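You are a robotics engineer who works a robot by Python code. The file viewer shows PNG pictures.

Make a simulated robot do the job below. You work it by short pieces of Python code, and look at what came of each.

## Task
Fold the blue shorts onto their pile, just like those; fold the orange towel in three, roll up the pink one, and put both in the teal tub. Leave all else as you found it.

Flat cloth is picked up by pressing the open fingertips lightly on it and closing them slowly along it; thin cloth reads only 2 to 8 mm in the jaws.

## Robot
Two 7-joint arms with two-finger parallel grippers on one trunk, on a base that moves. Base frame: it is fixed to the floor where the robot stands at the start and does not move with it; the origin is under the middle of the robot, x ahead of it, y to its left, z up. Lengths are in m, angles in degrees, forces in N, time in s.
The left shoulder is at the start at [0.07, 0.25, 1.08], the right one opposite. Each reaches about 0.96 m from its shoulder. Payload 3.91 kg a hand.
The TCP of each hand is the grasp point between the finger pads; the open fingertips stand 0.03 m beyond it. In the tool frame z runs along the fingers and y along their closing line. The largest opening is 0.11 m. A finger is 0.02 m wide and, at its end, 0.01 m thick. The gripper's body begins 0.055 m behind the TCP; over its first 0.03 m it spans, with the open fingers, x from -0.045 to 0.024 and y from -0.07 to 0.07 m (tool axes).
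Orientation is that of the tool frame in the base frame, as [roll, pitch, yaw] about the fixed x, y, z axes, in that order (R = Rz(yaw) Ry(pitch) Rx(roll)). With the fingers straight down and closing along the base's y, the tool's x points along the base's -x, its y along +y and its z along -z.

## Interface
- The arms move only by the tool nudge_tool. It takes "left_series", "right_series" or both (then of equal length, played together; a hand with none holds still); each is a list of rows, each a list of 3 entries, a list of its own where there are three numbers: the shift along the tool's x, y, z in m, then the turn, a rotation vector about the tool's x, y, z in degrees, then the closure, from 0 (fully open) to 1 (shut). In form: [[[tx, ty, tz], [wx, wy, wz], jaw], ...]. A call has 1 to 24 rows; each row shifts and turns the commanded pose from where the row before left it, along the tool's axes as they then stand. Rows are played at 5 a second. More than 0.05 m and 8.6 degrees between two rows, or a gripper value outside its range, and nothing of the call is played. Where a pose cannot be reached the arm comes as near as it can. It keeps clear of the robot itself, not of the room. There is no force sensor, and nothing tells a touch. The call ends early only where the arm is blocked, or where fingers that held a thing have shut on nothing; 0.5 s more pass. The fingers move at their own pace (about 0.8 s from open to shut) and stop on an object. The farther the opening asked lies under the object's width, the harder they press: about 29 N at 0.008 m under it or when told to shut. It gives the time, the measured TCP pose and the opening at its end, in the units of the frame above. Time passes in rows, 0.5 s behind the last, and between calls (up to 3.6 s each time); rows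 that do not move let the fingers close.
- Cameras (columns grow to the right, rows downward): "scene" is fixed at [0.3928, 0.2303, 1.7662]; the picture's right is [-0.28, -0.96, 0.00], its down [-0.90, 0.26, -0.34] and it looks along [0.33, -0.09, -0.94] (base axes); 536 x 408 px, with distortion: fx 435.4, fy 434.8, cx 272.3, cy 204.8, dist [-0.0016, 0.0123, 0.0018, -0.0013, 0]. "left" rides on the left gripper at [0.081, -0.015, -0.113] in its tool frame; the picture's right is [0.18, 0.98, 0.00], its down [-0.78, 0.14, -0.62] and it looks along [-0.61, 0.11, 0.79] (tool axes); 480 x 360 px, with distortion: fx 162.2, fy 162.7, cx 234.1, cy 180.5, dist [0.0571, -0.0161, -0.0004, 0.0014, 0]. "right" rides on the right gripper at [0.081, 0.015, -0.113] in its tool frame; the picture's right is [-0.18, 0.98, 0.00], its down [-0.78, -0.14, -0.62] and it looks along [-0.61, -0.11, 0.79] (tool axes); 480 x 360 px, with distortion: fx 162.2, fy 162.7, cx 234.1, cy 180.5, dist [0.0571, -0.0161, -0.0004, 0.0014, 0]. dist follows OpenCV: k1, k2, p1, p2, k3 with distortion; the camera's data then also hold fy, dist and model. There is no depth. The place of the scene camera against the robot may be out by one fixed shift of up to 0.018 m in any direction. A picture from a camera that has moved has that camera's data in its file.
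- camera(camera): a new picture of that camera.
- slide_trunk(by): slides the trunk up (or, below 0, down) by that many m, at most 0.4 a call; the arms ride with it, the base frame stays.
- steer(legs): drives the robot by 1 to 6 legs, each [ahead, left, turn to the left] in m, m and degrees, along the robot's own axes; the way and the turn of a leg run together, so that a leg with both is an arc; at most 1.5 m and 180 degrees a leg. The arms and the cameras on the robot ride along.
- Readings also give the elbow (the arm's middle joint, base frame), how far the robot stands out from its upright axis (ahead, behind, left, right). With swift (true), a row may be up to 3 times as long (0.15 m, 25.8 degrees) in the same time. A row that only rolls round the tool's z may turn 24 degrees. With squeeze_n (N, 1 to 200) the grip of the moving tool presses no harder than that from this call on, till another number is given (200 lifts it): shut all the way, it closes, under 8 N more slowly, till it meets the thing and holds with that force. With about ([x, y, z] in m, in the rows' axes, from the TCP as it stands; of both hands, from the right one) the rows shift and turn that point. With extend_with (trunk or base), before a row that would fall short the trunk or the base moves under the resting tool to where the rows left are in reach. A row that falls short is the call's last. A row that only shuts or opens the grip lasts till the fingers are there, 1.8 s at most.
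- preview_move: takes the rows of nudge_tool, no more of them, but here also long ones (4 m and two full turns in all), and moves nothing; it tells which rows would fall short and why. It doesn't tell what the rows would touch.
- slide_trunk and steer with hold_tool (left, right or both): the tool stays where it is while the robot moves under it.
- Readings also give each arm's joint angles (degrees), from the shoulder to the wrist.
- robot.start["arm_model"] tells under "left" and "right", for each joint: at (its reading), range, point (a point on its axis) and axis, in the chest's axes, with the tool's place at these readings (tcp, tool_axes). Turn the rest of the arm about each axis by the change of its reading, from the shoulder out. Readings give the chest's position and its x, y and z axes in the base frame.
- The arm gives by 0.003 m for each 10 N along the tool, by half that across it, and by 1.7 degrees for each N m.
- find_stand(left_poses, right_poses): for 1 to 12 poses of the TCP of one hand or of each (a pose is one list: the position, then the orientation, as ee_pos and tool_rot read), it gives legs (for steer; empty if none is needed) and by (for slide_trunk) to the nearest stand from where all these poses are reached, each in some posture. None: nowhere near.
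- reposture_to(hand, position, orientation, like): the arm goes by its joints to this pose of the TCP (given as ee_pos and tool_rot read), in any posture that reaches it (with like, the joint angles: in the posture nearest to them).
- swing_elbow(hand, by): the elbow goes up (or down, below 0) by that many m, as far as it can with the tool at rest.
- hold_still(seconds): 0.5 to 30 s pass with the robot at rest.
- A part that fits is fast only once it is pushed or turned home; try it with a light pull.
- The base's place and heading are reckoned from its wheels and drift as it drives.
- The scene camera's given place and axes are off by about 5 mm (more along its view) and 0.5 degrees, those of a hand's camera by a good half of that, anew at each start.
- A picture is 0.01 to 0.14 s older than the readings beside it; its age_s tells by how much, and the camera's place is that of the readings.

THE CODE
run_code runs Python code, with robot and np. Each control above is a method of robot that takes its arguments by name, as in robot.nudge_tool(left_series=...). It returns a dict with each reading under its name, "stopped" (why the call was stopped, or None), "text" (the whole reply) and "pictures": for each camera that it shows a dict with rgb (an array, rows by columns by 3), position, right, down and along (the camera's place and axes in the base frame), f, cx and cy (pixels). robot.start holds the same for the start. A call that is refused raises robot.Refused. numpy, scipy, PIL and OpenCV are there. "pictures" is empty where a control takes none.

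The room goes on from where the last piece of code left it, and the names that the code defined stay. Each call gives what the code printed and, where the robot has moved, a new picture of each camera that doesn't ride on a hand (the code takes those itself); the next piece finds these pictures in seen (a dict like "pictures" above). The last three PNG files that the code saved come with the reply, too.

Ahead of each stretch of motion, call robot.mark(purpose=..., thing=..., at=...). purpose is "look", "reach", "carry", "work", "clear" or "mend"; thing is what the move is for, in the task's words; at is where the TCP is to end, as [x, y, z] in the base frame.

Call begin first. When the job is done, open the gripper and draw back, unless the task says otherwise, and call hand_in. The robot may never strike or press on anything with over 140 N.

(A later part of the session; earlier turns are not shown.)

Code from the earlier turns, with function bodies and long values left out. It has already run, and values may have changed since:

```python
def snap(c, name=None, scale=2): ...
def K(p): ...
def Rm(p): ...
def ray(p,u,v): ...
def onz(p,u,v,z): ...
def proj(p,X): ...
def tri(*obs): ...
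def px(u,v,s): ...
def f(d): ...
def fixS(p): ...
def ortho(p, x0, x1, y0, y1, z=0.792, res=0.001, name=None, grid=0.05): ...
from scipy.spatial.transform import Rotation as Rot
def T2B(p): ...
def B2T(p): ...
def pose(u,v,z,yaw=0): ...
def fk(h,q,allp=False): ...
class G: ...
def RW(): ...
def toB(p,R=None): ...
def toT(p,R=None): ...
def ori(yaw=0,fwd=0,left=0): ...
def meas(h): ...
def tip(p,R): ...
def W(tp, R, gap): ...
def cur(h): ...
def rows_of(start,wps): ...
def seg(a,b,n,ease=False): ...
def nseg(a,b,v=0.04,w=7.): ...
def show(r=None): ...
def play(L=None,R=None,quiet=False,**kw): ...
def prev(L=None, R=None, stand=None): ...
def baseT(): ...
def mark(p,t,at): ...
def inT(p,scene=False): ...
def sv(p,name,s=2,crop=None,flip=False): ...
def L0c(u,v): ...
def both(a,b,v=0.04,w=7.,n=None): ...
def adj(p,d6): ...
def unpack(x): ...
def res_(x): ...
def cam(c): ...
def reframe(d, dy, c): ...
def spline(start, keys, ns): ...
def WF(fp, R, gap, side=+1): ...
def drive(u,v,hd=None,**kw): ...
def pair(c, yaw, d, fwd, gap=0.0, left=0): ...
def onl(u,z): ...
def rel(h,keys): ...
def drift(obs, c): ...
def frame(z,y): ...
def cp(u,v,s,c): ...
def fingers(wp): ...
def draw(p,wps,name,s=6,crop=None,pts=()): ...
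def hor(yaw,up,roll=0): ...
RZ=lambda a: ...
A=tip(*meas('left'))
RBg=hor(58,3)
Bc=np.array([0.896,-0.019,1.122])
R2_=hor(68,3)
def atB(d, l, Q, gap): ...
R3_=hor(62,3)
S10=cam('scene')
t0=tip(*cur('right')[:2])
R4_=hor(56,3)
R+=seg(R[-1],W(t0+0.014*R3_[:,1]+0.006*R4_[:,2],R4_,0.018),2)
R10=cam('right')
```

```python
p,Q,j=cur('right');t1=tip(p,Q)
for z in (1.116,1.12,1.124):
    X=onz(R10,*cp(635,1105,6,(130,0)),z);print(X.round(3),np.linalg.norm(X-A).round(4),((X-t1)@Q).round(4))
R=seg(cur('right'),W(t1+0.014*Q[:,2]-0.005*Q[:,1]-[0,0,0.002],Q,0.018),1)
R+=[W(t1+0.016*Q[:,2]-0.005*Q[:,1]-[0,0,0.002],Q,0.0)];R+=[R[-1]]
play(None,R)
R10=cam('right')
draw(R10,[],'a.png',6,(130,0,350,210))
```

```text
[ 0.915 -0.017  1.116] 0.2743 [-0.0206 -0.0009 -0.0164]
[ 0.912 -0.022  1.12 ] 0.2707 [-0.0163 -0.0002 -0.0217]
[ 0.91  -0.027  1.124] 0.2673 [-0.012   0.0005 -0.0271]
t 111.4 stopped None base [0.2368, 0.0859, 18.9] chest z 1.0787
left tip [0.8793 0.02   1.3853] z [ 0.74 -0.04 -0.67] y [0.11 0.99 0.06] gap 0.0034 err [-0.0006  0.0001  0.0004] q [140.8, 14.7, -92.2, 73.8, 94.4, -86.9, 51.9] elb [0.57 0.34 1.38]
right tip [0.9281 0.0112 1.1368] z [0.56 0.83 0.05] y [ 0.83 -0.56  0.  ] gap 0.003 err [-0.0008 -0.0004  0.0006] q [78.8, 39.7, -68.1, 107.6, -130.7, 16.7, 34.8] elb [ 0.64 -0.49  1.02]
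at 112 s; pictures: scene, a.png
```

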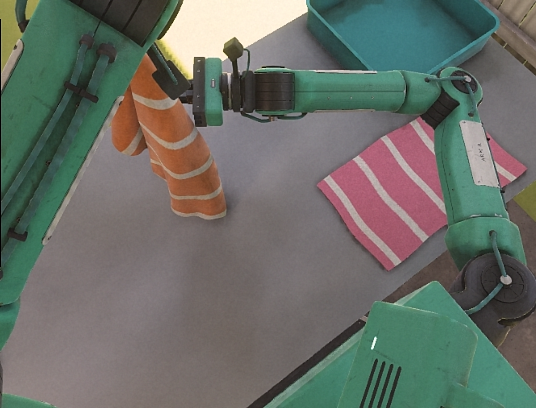

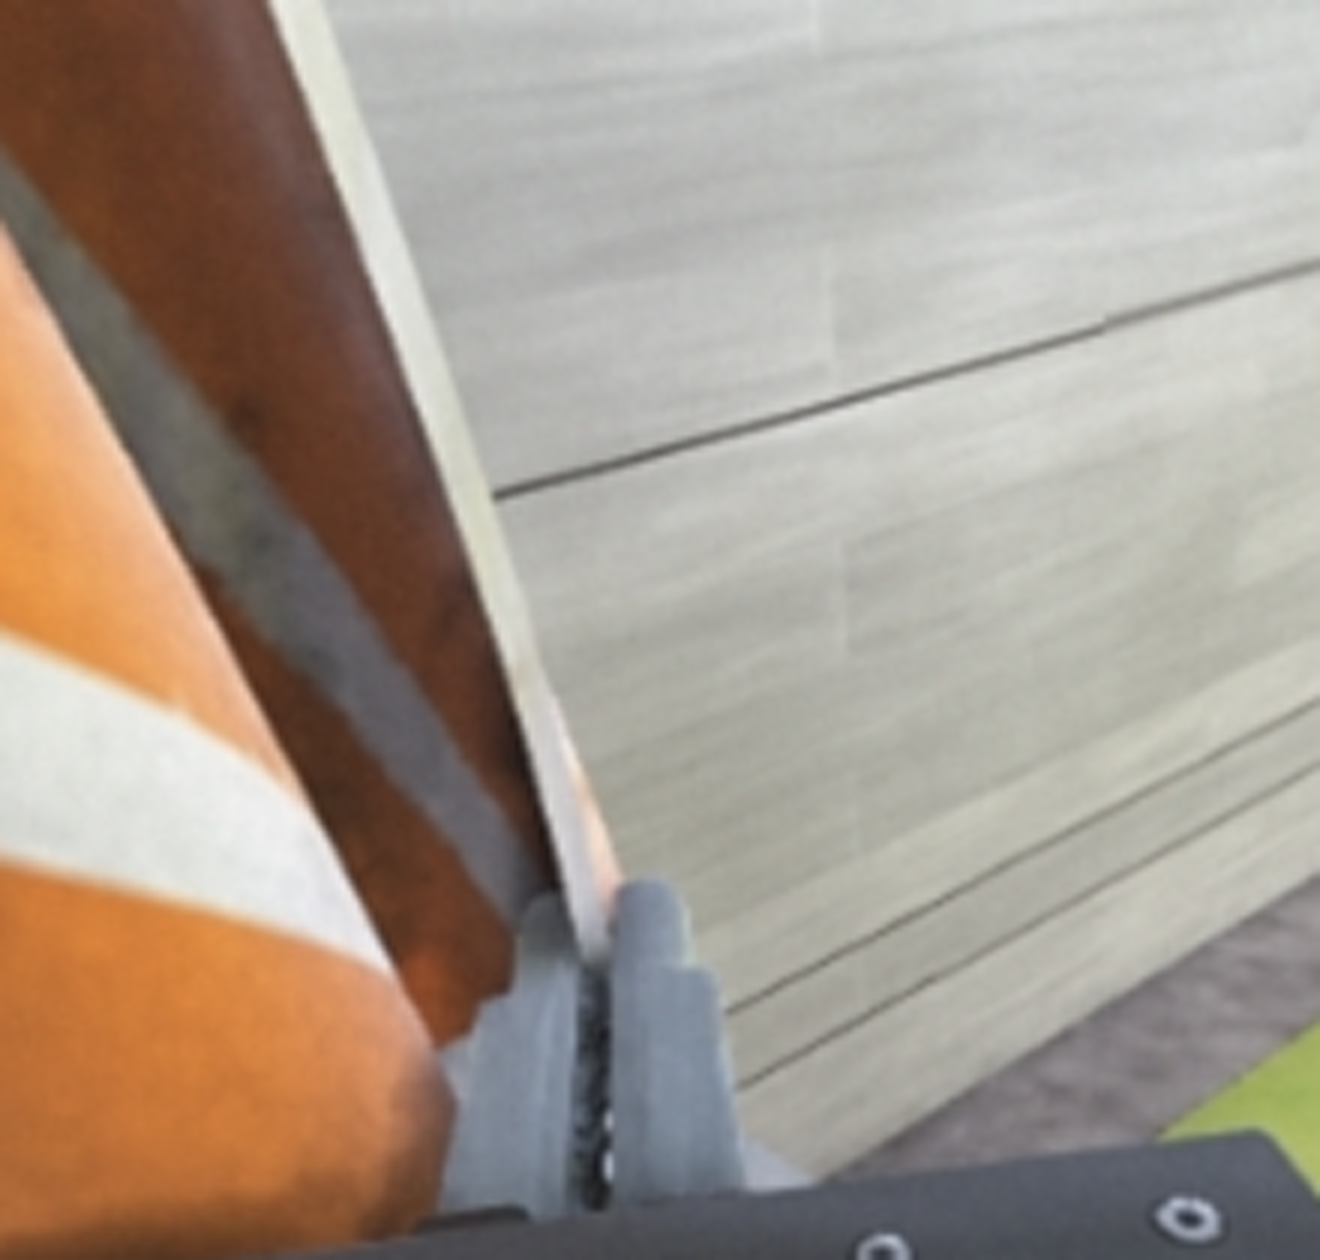

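```python
def opair(u,v,z,fwd,d=0.245,gap=0.,lin=-42,rin=8):
    F=Rot.from_euler('y',-fwd,degrees=True).as_matrix()
    return W([u,v+d/2,z],F@ori(-90,0,lin),gap),W(np.array([u,v-d/2,z])+F@[0,0,-0.006],F@ori(-90,0,rin),gap)
def spread(fin,n=20):
    a0,b0=cur('left'),cur('right');a1,b1=fin
    La=seg(a0,a1,n,True);Rb=seg(b0,b1,n,True);out=[]
    d0=tip(*b0[:2])-tip(*a0[:2]);d1=tip(*b1[:2])-tip(*a1[:2])
    for i,(a,b) in enumerate(zip(La,Rb)):
        t=(i+1)/n;d=tip(*b[:2])-tip(*a[:2]);ln=np.linalg.norm(d0)*(1-t)+np.linalg.norm(d1)*t-0.012*np.sin(np.pi*t)
        out.append(W(tip(*a[:2])+d/np.linalg.norm(d)*ln,b[1],0))
    return La,out
for fwd in (15,30):
    L,R=spread(opair(0.72,0.0,1.33,fwd));print(fwd);prev(L,R)
ks=[opair(0.57,0.2,1.33,30),opair(0.5,0.2,1.30,30),opair(0.65,0.2,1.15,10),opair(0.88,0.2,0.95,0),opair(0.70,0.2,0.83,35)]
prev([k[0] for k in ks],[k[1] for k in ks],(0.10,0.2,0));
```

```text
15
every row is in reach
30
every row is in reach
every row is in reach
at 113 s; pictures: scene
```

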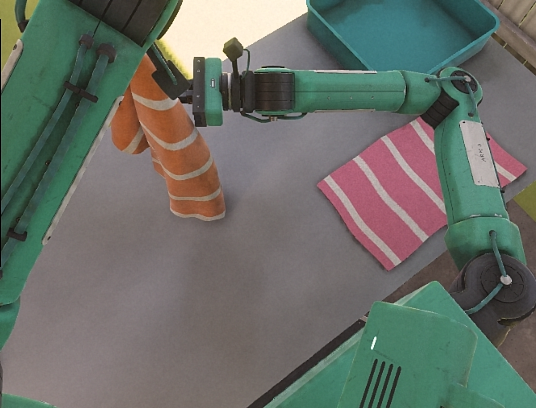

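```python
mark('work','orange towel',[0.71,-0.12,1.36])
L,R=spread(opair(0.72,0.0,1.34,25),20)
play(L,R)
L11=cam('left');R11=cam('right');S11=cam('scene')
sv(L11,'a.png',2);sv(R11,'b.png',2)
```

```text
t 117.2 stopped None base [0.2368, 0.086, 18.9] chest z 1.0782
left tip [0.7184 0.1229 1.341 ] z [ 0.31 -0.68 -0.67] y [ 0.91 -0.    0.42] gap 0.0034 err [-0.0014  0.0006  0.0009] q [124.5, 46.9, -66.6, 100.2, 124.6, -81.1, -28.6] elb [0.55 0.53 1.25]
right tip [ 0.7198 -0.1198  1.3352] z [ 0.42  0.14 -0.9 ] y [0.91 0.   0.42] gap 0.003 err [-0.0027  0.0027  0.0006] q [142.5, 34.9, -84.3, 94.1, -61.7, 101.6, -24.3] elb [ 0.53 -0.46  1.35]
at 118 s; pictures: scene, a.png, b.png
```

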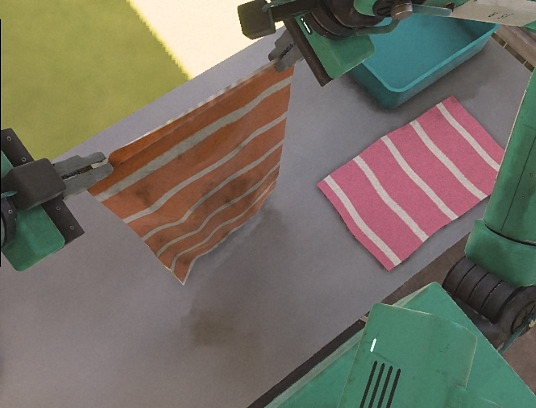

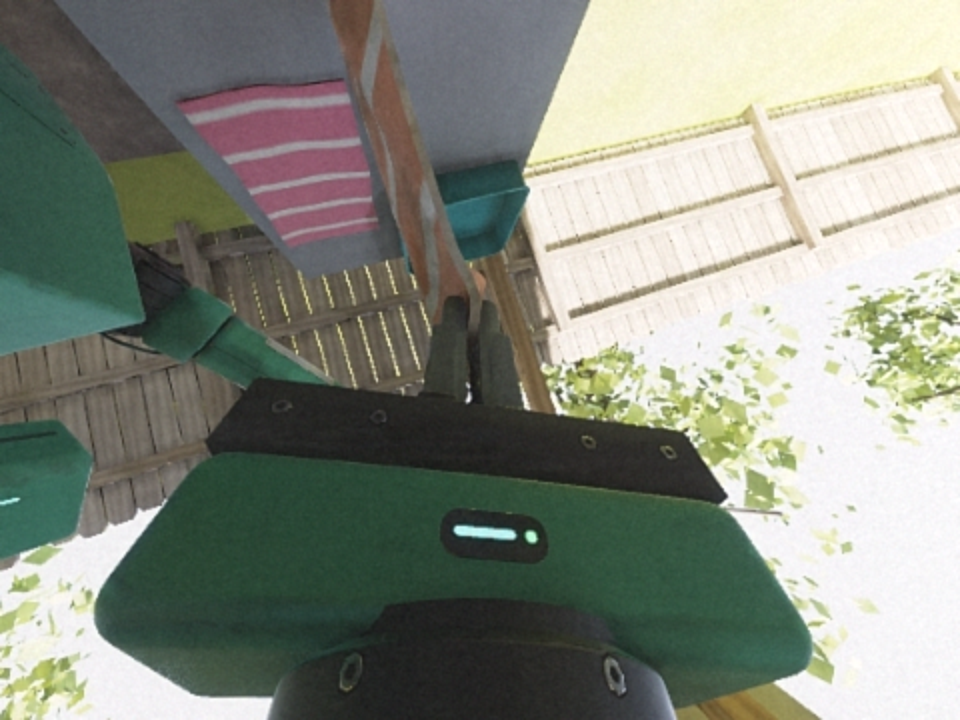

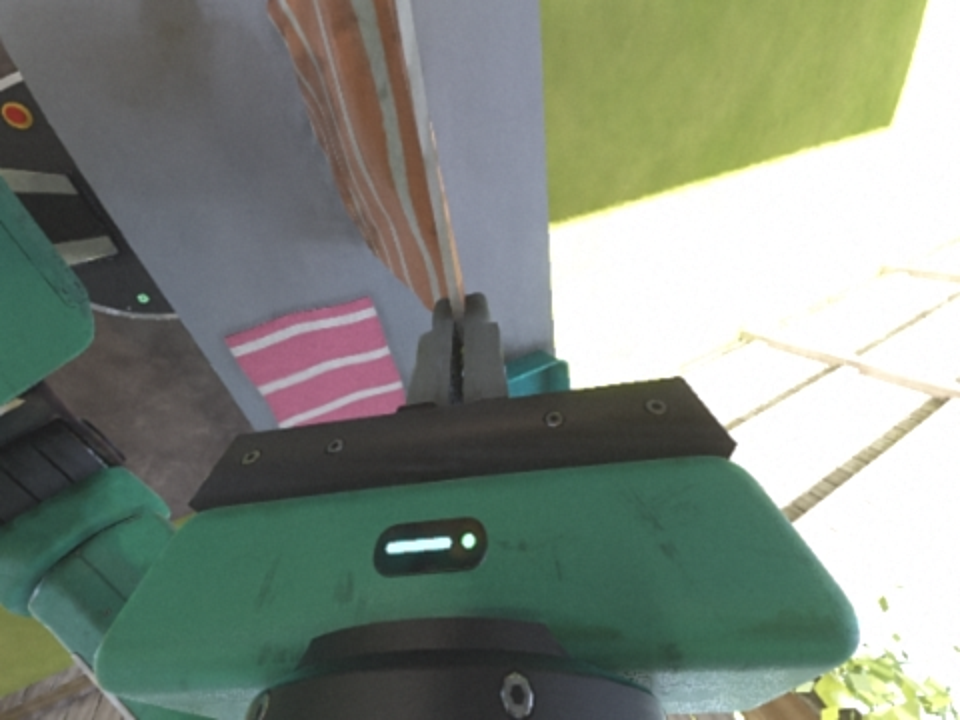

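```python
S11=cam('scene');R11=cam('right');L11=cam('left')
sv(S11,'a.png',4,(60,20,340,330));sv(R11,'b.png',5,(110,0,260,170))
mark('work','orange towel',[0.57,0.07,1.36])
drive(0.09,0.19,0)
S12=cam('scene');R12=cam('right');L12=cam('left');sv(R12,'c.png',3)
```

```text
[-0.16207187731020942, 0.18658195593788526, -0.3016948046479371]
t 122.6 stopped None base [0.0187, 0.2082, 18.7] chest z 1.0782
left tip [0.5573 0.3073 1.3392] z [ 0.3  -0.68 -0.67] y [ 0.91 -0.01  0.42] gap 0.0034 err None q [124.4, 46.8, -66.7, 100.1, 124.6, -81.1, -28.6] elb [0.39 0.72 1.25]
right tip [0.558  0.0648 1.3333] z [ 0.42  0.14 -0.9 ] y [ 0.91 -0.01  0.42] gap 0.003 err None q [142.3, 34.9, -84.4, 94.0, -61.8, 101.5, -24.5] elb [ 0.36 -0.27  1.35]
[0.085 0.189 0.102]
at 123 s; pictures: scene, a.png, b.png, c.png
```

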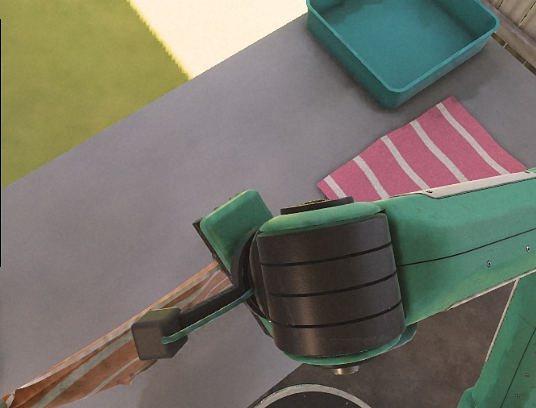

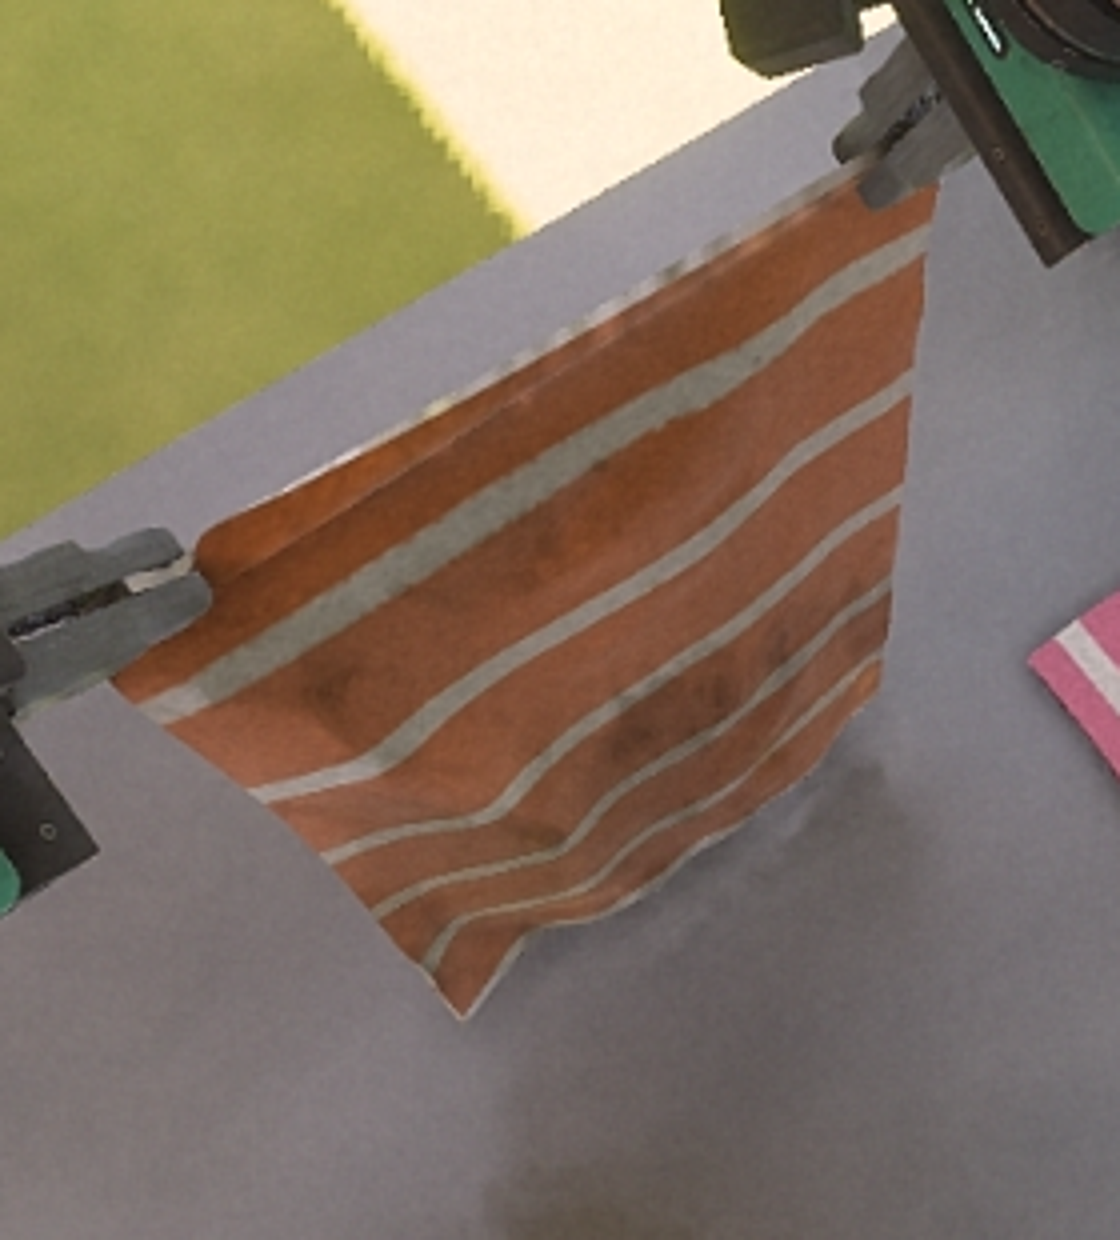

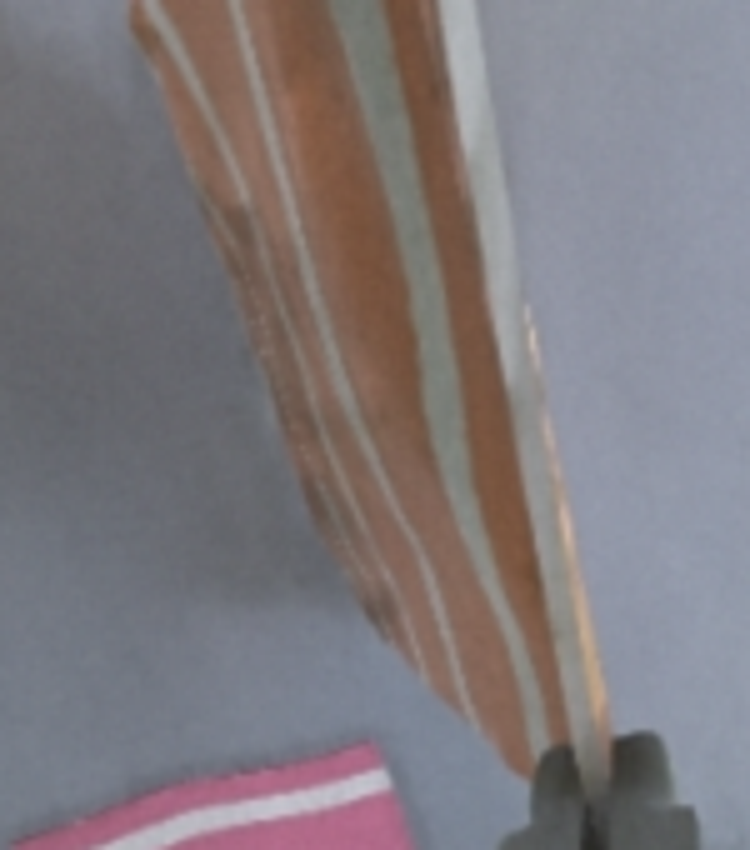

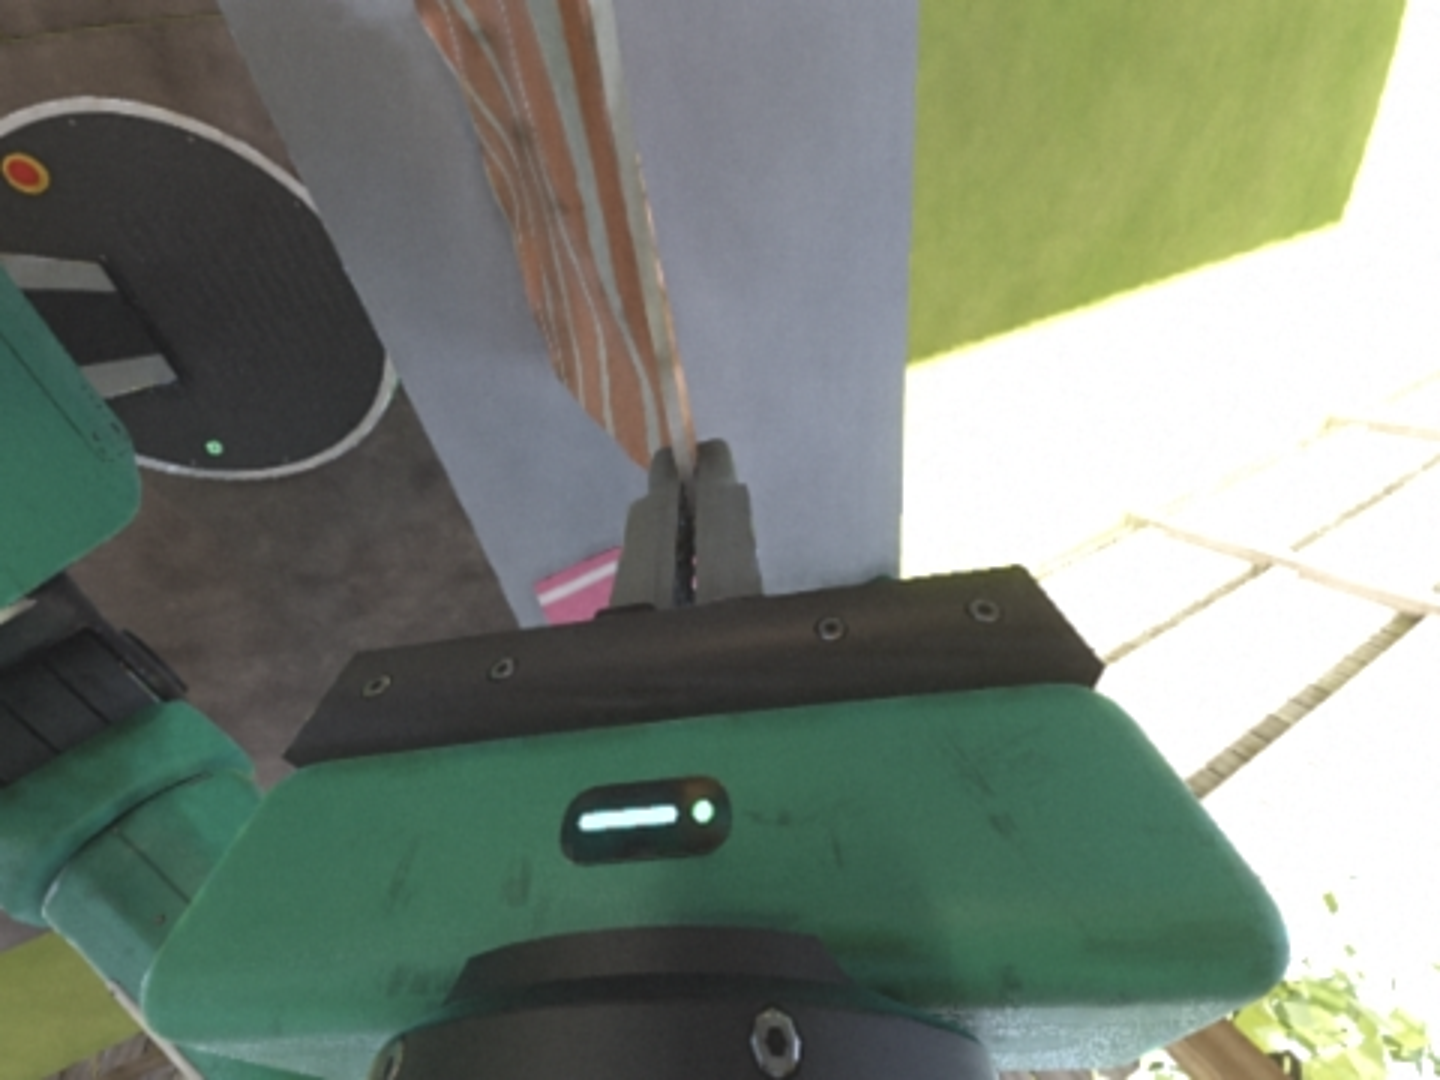

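```python
def onax(p,u,v,ax,val):
    o,d=ray(p,u,v);return o+d*(val-o[ax])/d[ax]
c=(60,20)
for a in ((880,690),(882,660),(892,585),(900,495),(913,380),(927,237),(940,180)): print([onax(S11,*cp(*a,4,c),1,v).round(3) for v in (-0.13,-0.14)])
for a in ((465,1020),(425,965),(375,912),(325,858),(255,795),(150,715)): print([onax(S11,*cp(*a,4,c),1,v).round(3) for v in (0.14,0.15)],onax(S11,*cp(*a,4,c),0,0.725).round(3))
print([onax(S11,*cp(*a,4,c),0,0.73).round(3) for a in ((880,690),(882,660),(892,585),(900,495),(913,380),(927,237))])
```

```text
[array([ 0.728, -0.13 ,  0.88 ]), array([ 0.741, -0.14 ,  0.839])]
[array([ 0.727, -0.13 ,  0.925]), array([ 0.74 , -0.14 ,  0.886])]
[array([ 0.722, -0.13 ,  1.027]), array([ 0.734, -0.14 ,  0.993])]
[array([ 0.719, -0.13 ,  1.121]), array([ 0.731, -0.14 ,  1.091])]
[array([ 0.714, -0.13 ,  1.216]), array([ 0.726, -0.14 ,  1.191])]
[array([ 0.711, -0.13 ,  1.306]), array([ 0.723, -0.14 ,  1.284])]
[array([ 0.706, -0.13 ,  1.339]), array([ 0.718, -0.14 ,  1.319])]
[array([0.659, 0.14 , 1.046]), array([0.701, 0.15 , 0.901])] [0.725 0.156 0.818]
[array([0.682, 0.14 , 1.065]), array([0.73 , 0.15 , 0.923])] [0.725 0.149 0.937]
[array([0.689, 0.14 , 1.131]), array([0.738, 0.15 , 1.002])] [0.725 0.147 1.036]
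[array([0.696, 0.14 , 1.185]), array([0.746, 0.15 , 1.067])] [0.725 0.146 1.116]
[array([0.69 , 0.14 , 1.269]), array([0.739, 0.15 , 1.168])] [0.725 0.147 1.197]
[array([0.672, 0.14 , 1.375]), array([0.717, 0.15 , 1.295])] [0.725 0.152 1.282]
[array([ 0.73 , -0.131,  0.875]), array([ 0.73 , -0.132,  0.917]), array([ 0.73 , -0.137,  1.004]), array([ 0.73 , -0.139,  1.093]), array([ 0.73 , -0.143,  1.183]), array([ 0.73 , -0.146,  1.272])]
at 123 s; pictures: none, as the robot has not moved
```

```python
VO=0.186
ks=[opair(0.495,VO,1.315,28),opair(0.53,VO,1.278,26),opair(0.61,VO,1.208,18),opair(0.85,VO,0.968,12)]
ns=[4,3,3,11]
L=spline(cur('left'),[k[0] for k in ks],ns);R=spline(cur('right'),[k[1] for k in ks],ns)
r=prev(L,R)
if 'every row' in r['text']:
    mark('work','orange towel',[0.84,VO-0.12,0.995])
    play(L,R)
    S12=cam('scene');R12=cam('right');L12=cam('left');sv(L12,'a.png',2);sv(R12,'b.png',2);ortho(S12,0.35,1.05,-0.15,0.5,z=0.803,name='c.png');
```

```text
every row is in reach
t 131.5 stopped None base [0.0187, 0.2082, 18.7] chest z 1.0771
left tip [0.8479 0.3086 0.9694] z [ 0.16 -0.67 -0.72] y [ 0.98 -0.    0.21] gap 0.0034 err [-0.0021  0.0002  0.0013] q [89.6, 34.3, -80.4, 70.0, 116.2, -66.1, -63.7] elb [0.5  0.65 1.08]
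right tip [0.8498 0.0661 0.9641] z [ 0.21  0.14 -0.97] y [ 0.98 -0.    0.21] gap 0.003 err [-0.0015  0.0027  0.002 ] q [104.9, 24.6, -100.4, 69.3, -78.8, 76.6, -46.9] elb [ 0.52 -0.2   1.17]
at 132 s; pictures: scene, a.png, b.png, c.png
```

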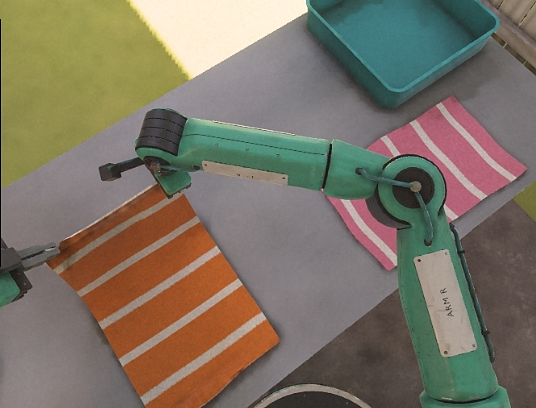

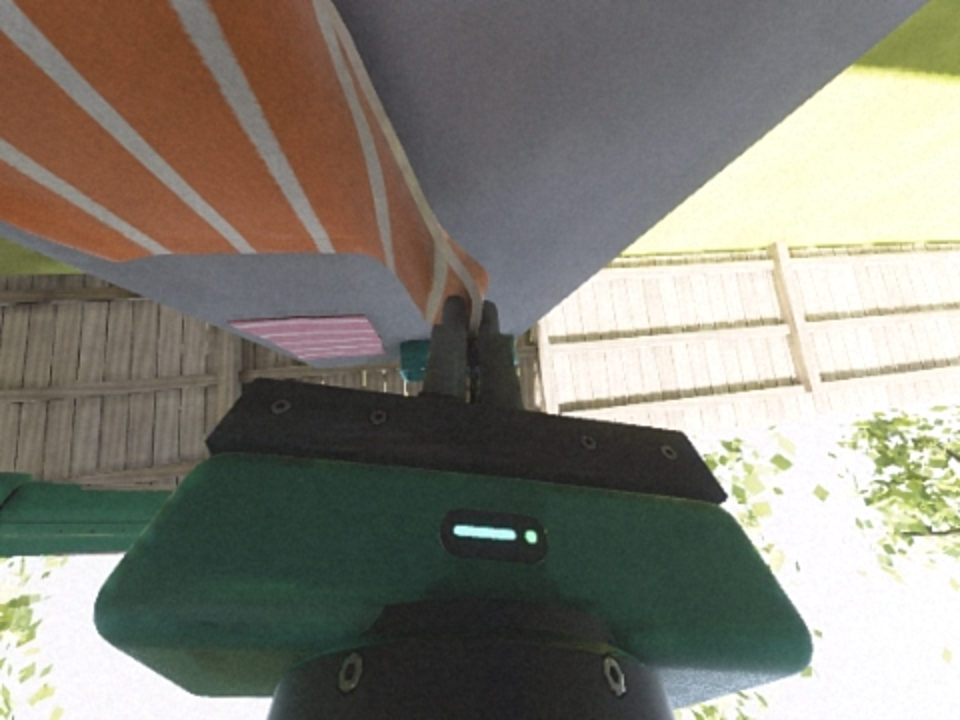

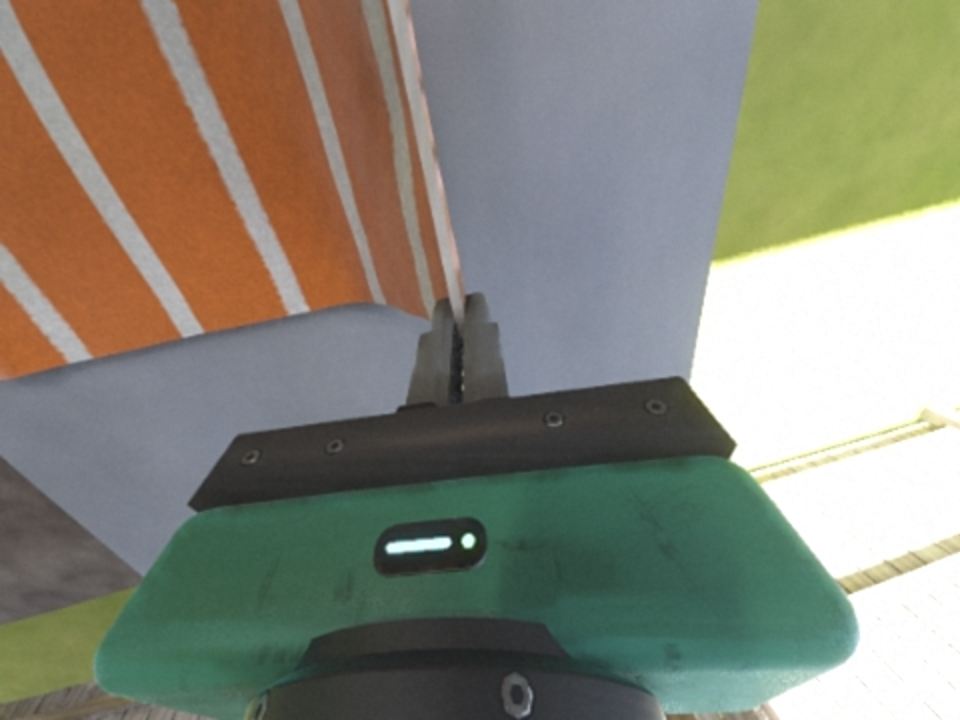

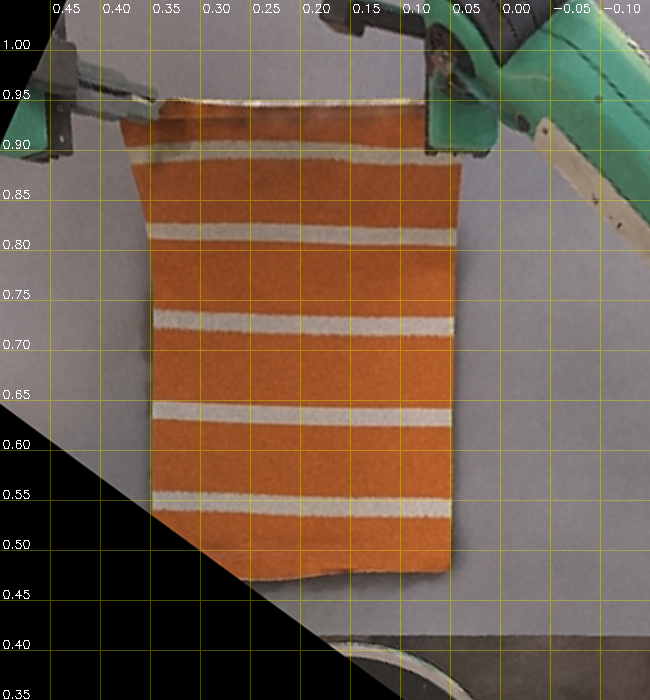

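```python
S12=cam('scene');R12=cam('right');L12=cam('left')
sv(S12,'a.png',8,(130,290,300,408));sv(L12,'b.png',8,(0,60,130,170));sv(R12,'c.png',8,(0,110,130,210))
```

```text
at 132 s; pictures: a.png, b.png, c.png
```

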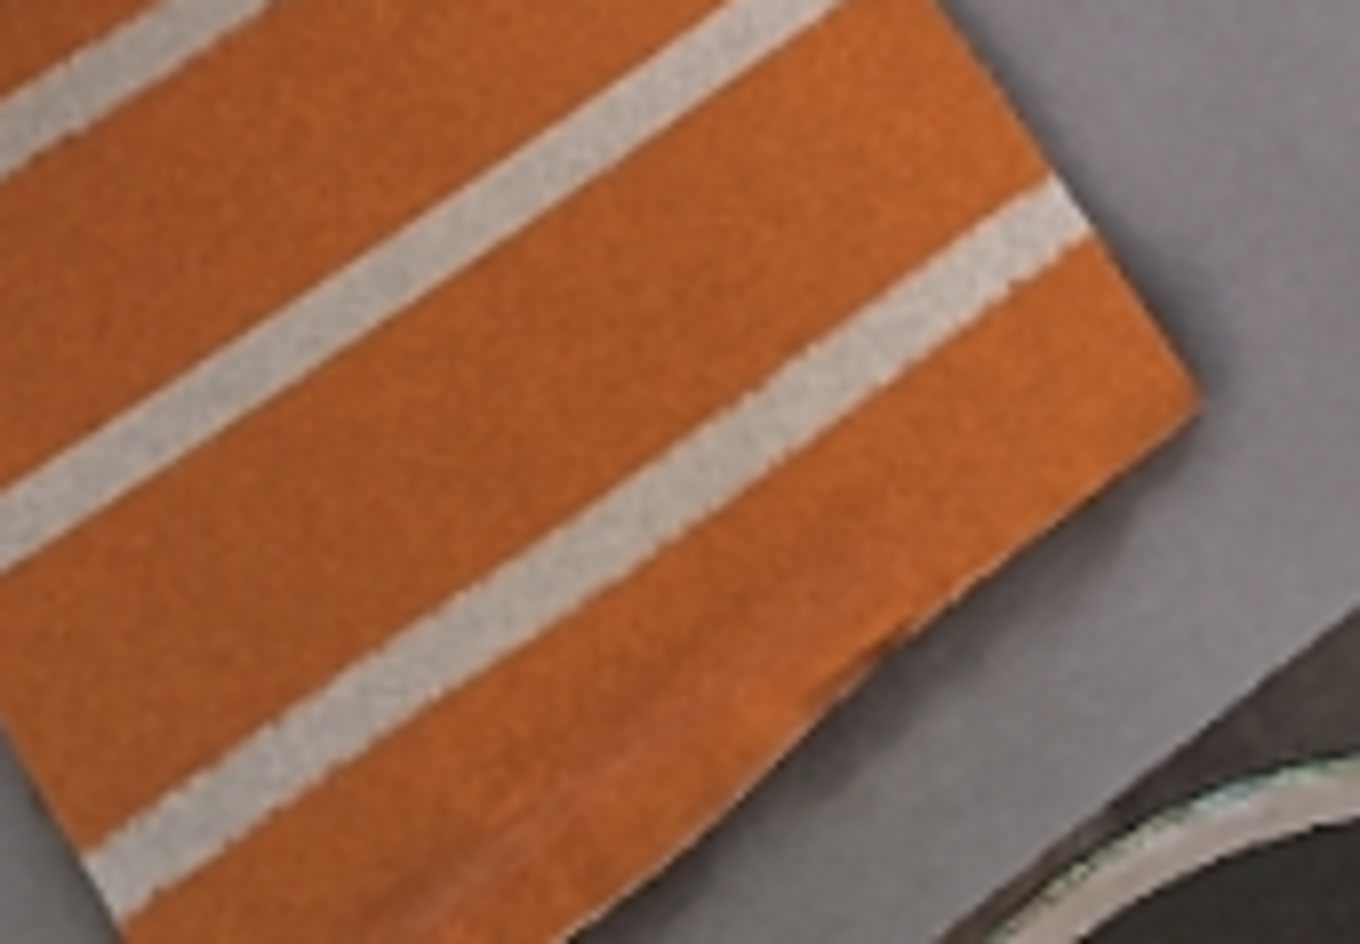

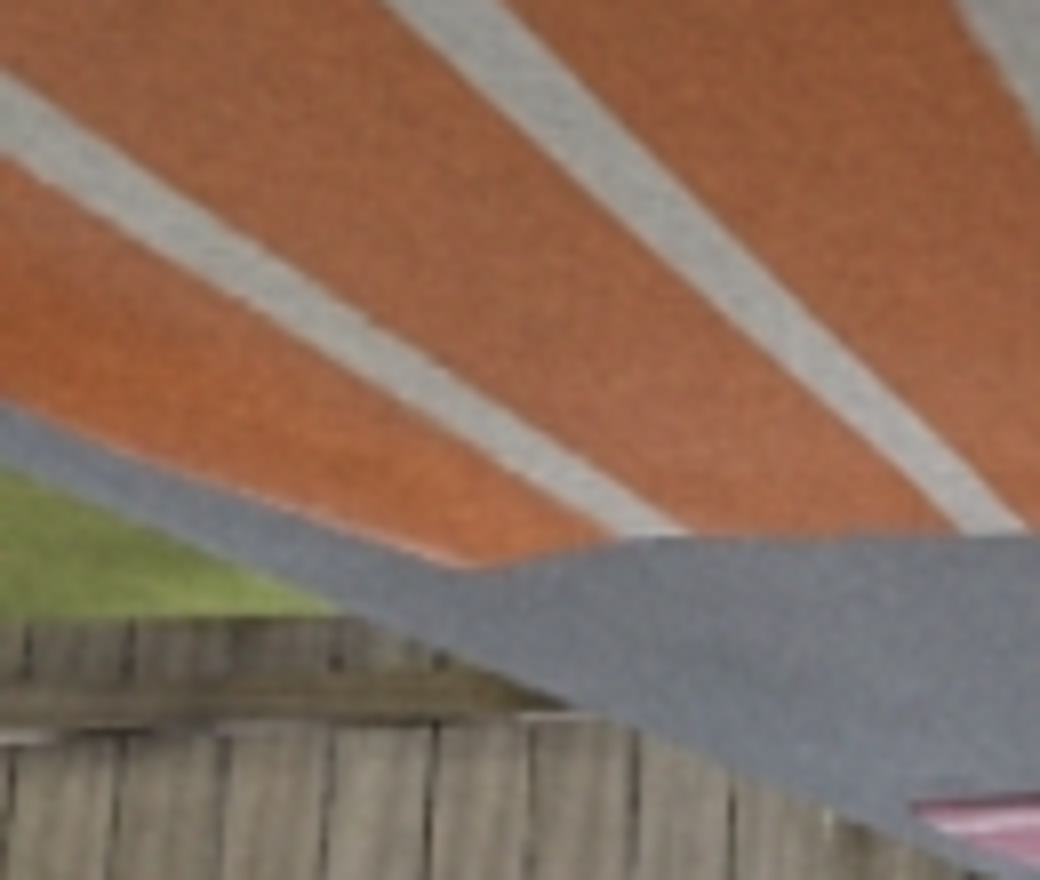

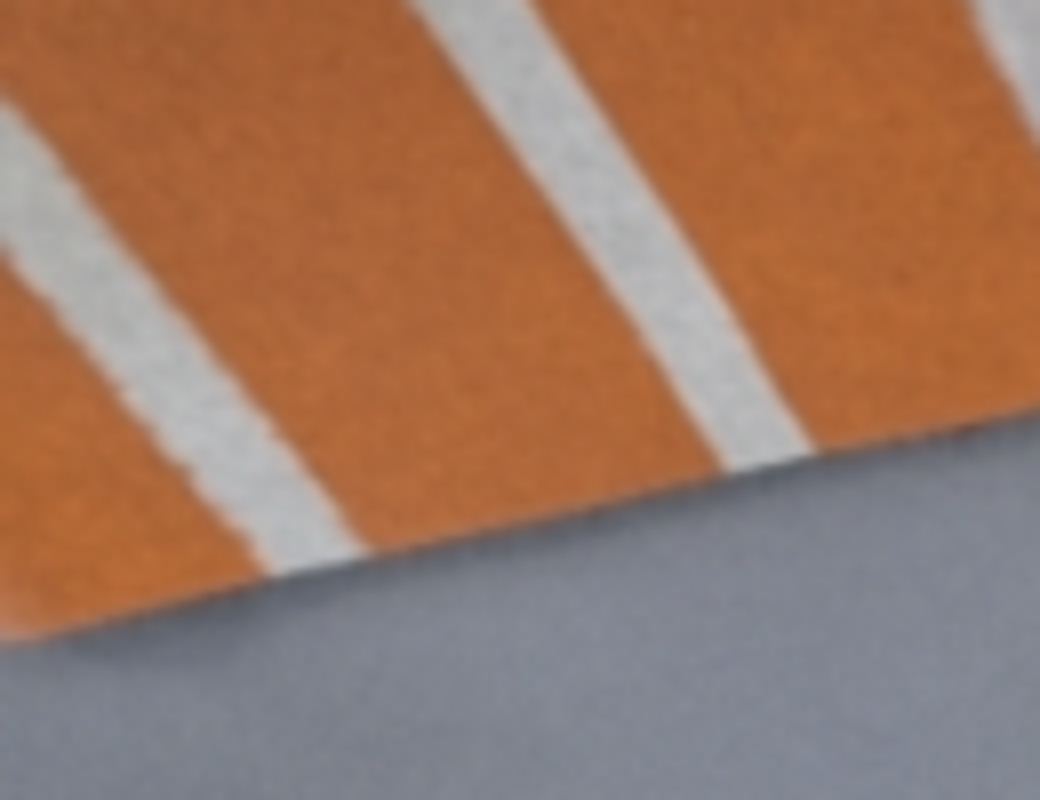

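```python
mark('mend','orange towel',[1.04,VO-0.12,0.93])
a,b=opair(0.96,VO,0.90,30);L,R=both(a,b,n=6)
r=prev(L,R)
if 'every row' in r['text']:
    play(L,R)
    b=baseT();drive(b[0]+0.10,b[1])
    S12=cam('scene');R12=cam('right');L12=cam('left');sv(L12,'a.png',2);sv(R12,'b.png',2);ortho(S12,0.35,1.15,-0.15,0.5,z=0.803,name='c.png');
```

```text
every row is in reach
t 134.0 stopped None base [0.0187, 0.2082, 18.7] chest z 1.0782
left tip [0.9587 0.3093 0.9018] z [ 0.37 -0.67 -0.64] y [ 0.87 -0.    0.5 ] gap 0.0034 err [-0.0011  0.0009  0.0018] q [82.4, 24.2, -76.8, 49.3, 112.7, -54.7, -88.4] elb [0.53 0.59 1.03]
right tip [0.9614 0.0657 0.897 ] z [ 0.5   0.14 -0.86] y [0.87 0.01 0.5 ] gap 0.003 err [-0.0016  0.0022  0.0022] q [96.7, 19.0, -102.6, 56.8, -91.9, 56.0, -51.5] elb [ 0.54 -0.17  1.12]
[0.09999984248491268, -0.00017749082413622713, 0.0]
t 135.5 stopped None base [0.1131, 0.2469, 18.6] chest z 1.0782
left tip [1.0573 0.3087 0.9043] z [ 0.37 -0.67 -0.64] y [ 0.87 -0.    0.5 ] gap 0.0034 err None q [82.4, 24.4, -76.9, 49.6, 112.6, -54.5, -88.1] elb [0.63 0.59 1.03]
right tip [1.0597 0.0649 0.8994] z [ 0.5   0.14 -0.86] y [0.86 0.   0.5 ] gap 0.003 err None q [96.8, 19.1, -102.6, 57.0, -92.0, 56.0, -51.3] elb [ 0.64 -0.17  1.12]
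[0.187 0.196 0.002]
at 136 s; pictures: scene, a.png, b.png, c.png
```

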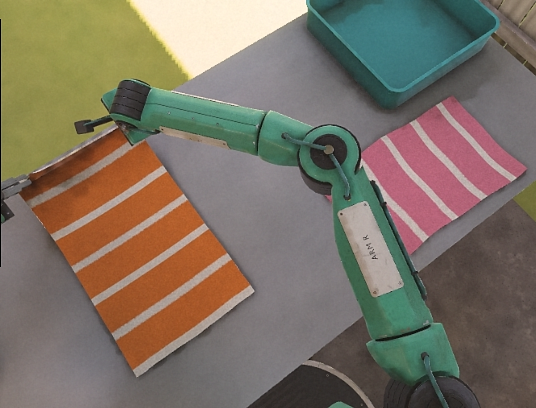

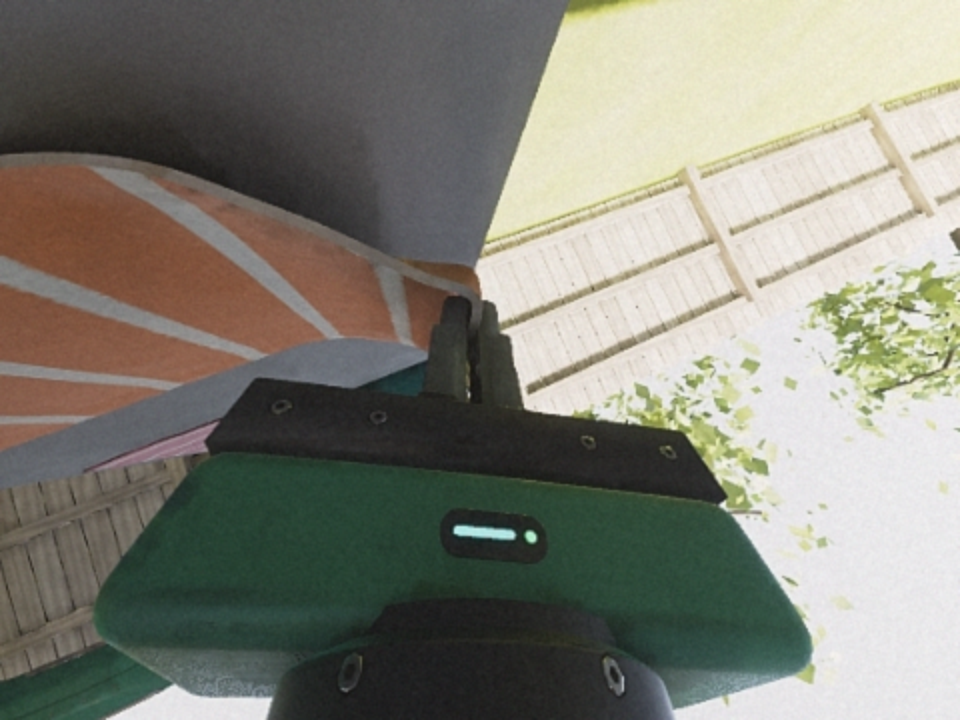

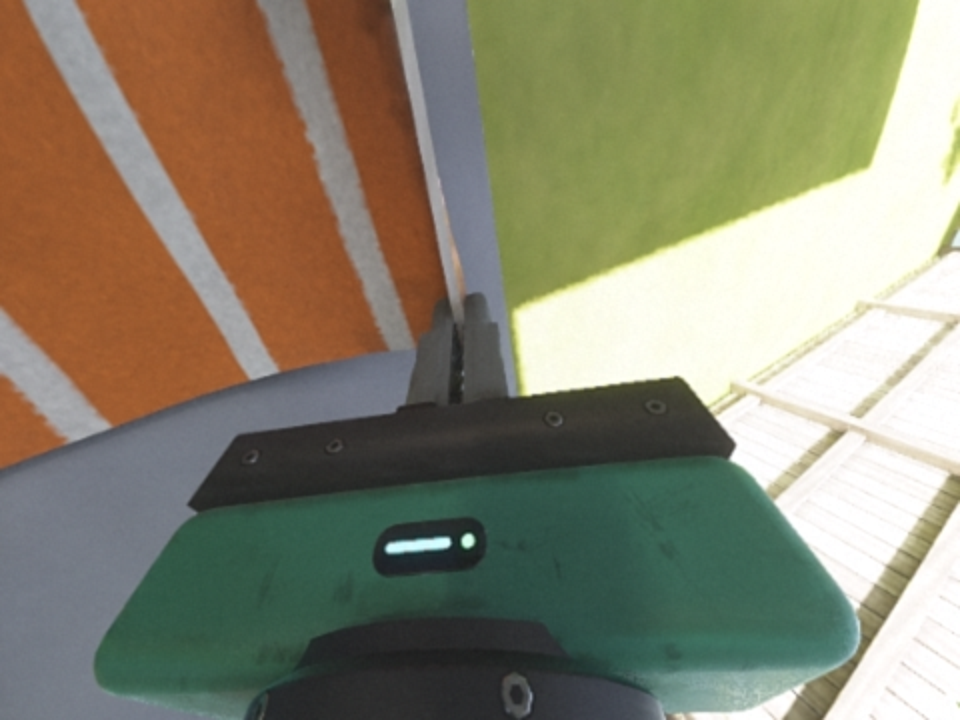

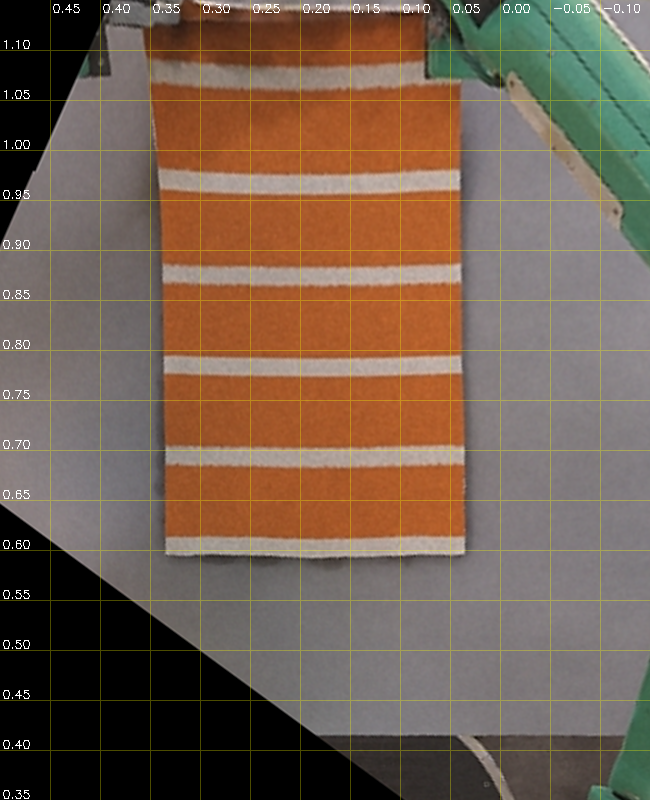

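```python
mark('work','orange towel',[0.80,VO-0.12,0.855])
ks=[opair(0.99,VO,0.93,28),opair(0.91,VO,0.925,28,lin=-40),opair(0.845,VO,0.88,30,lin=-37),opair(0.808,VO,0.832,32,lin=-35)]
ns=[3,3,3,4]
L=spline(cur('left'),[k[0] for k in ks],ns);R=spline(cur('right'),[k[1] for k in ks],ns)
play(L,R)
S12=cam('scene');R12=cam('right');L12=cam('left');sv(L12,'a.png',2);sv(R12,'b.png',2);ortho(S12,0.45,1.1,-0.15,0.5,z=0.806,name='c.png');
```

```text
t 138.7 stopped None base [0.1131, 0.2469, 18.6] chest z 1.0787
left tip [0.8086 0.307  0.8315] z [ 0.43 -0.58 -0.69] y [0.85 0.01 0.53] gap 0.0034 err [ 0.0006 -0.0013 -0.0006] q [80.3, 52.0, -92.4, 112.4, 71.0, -37.3, -33.9] elb [0.51 0.75 1.03]
right tip [0.8121 0.0638 0.8255] z [ 0.52  0.14 -0.84] y [0.85 0.   0.53] gap 0.003 err [ 0.001   0.0003 -0.0013] q [99.0, 40.0, -111.5, 114.4, -122.8, 58.6, -5.4] elb [ 0.57 -0.3   1.12]
at 139 s; pictures: scene, a.png, b.png, c.png
```

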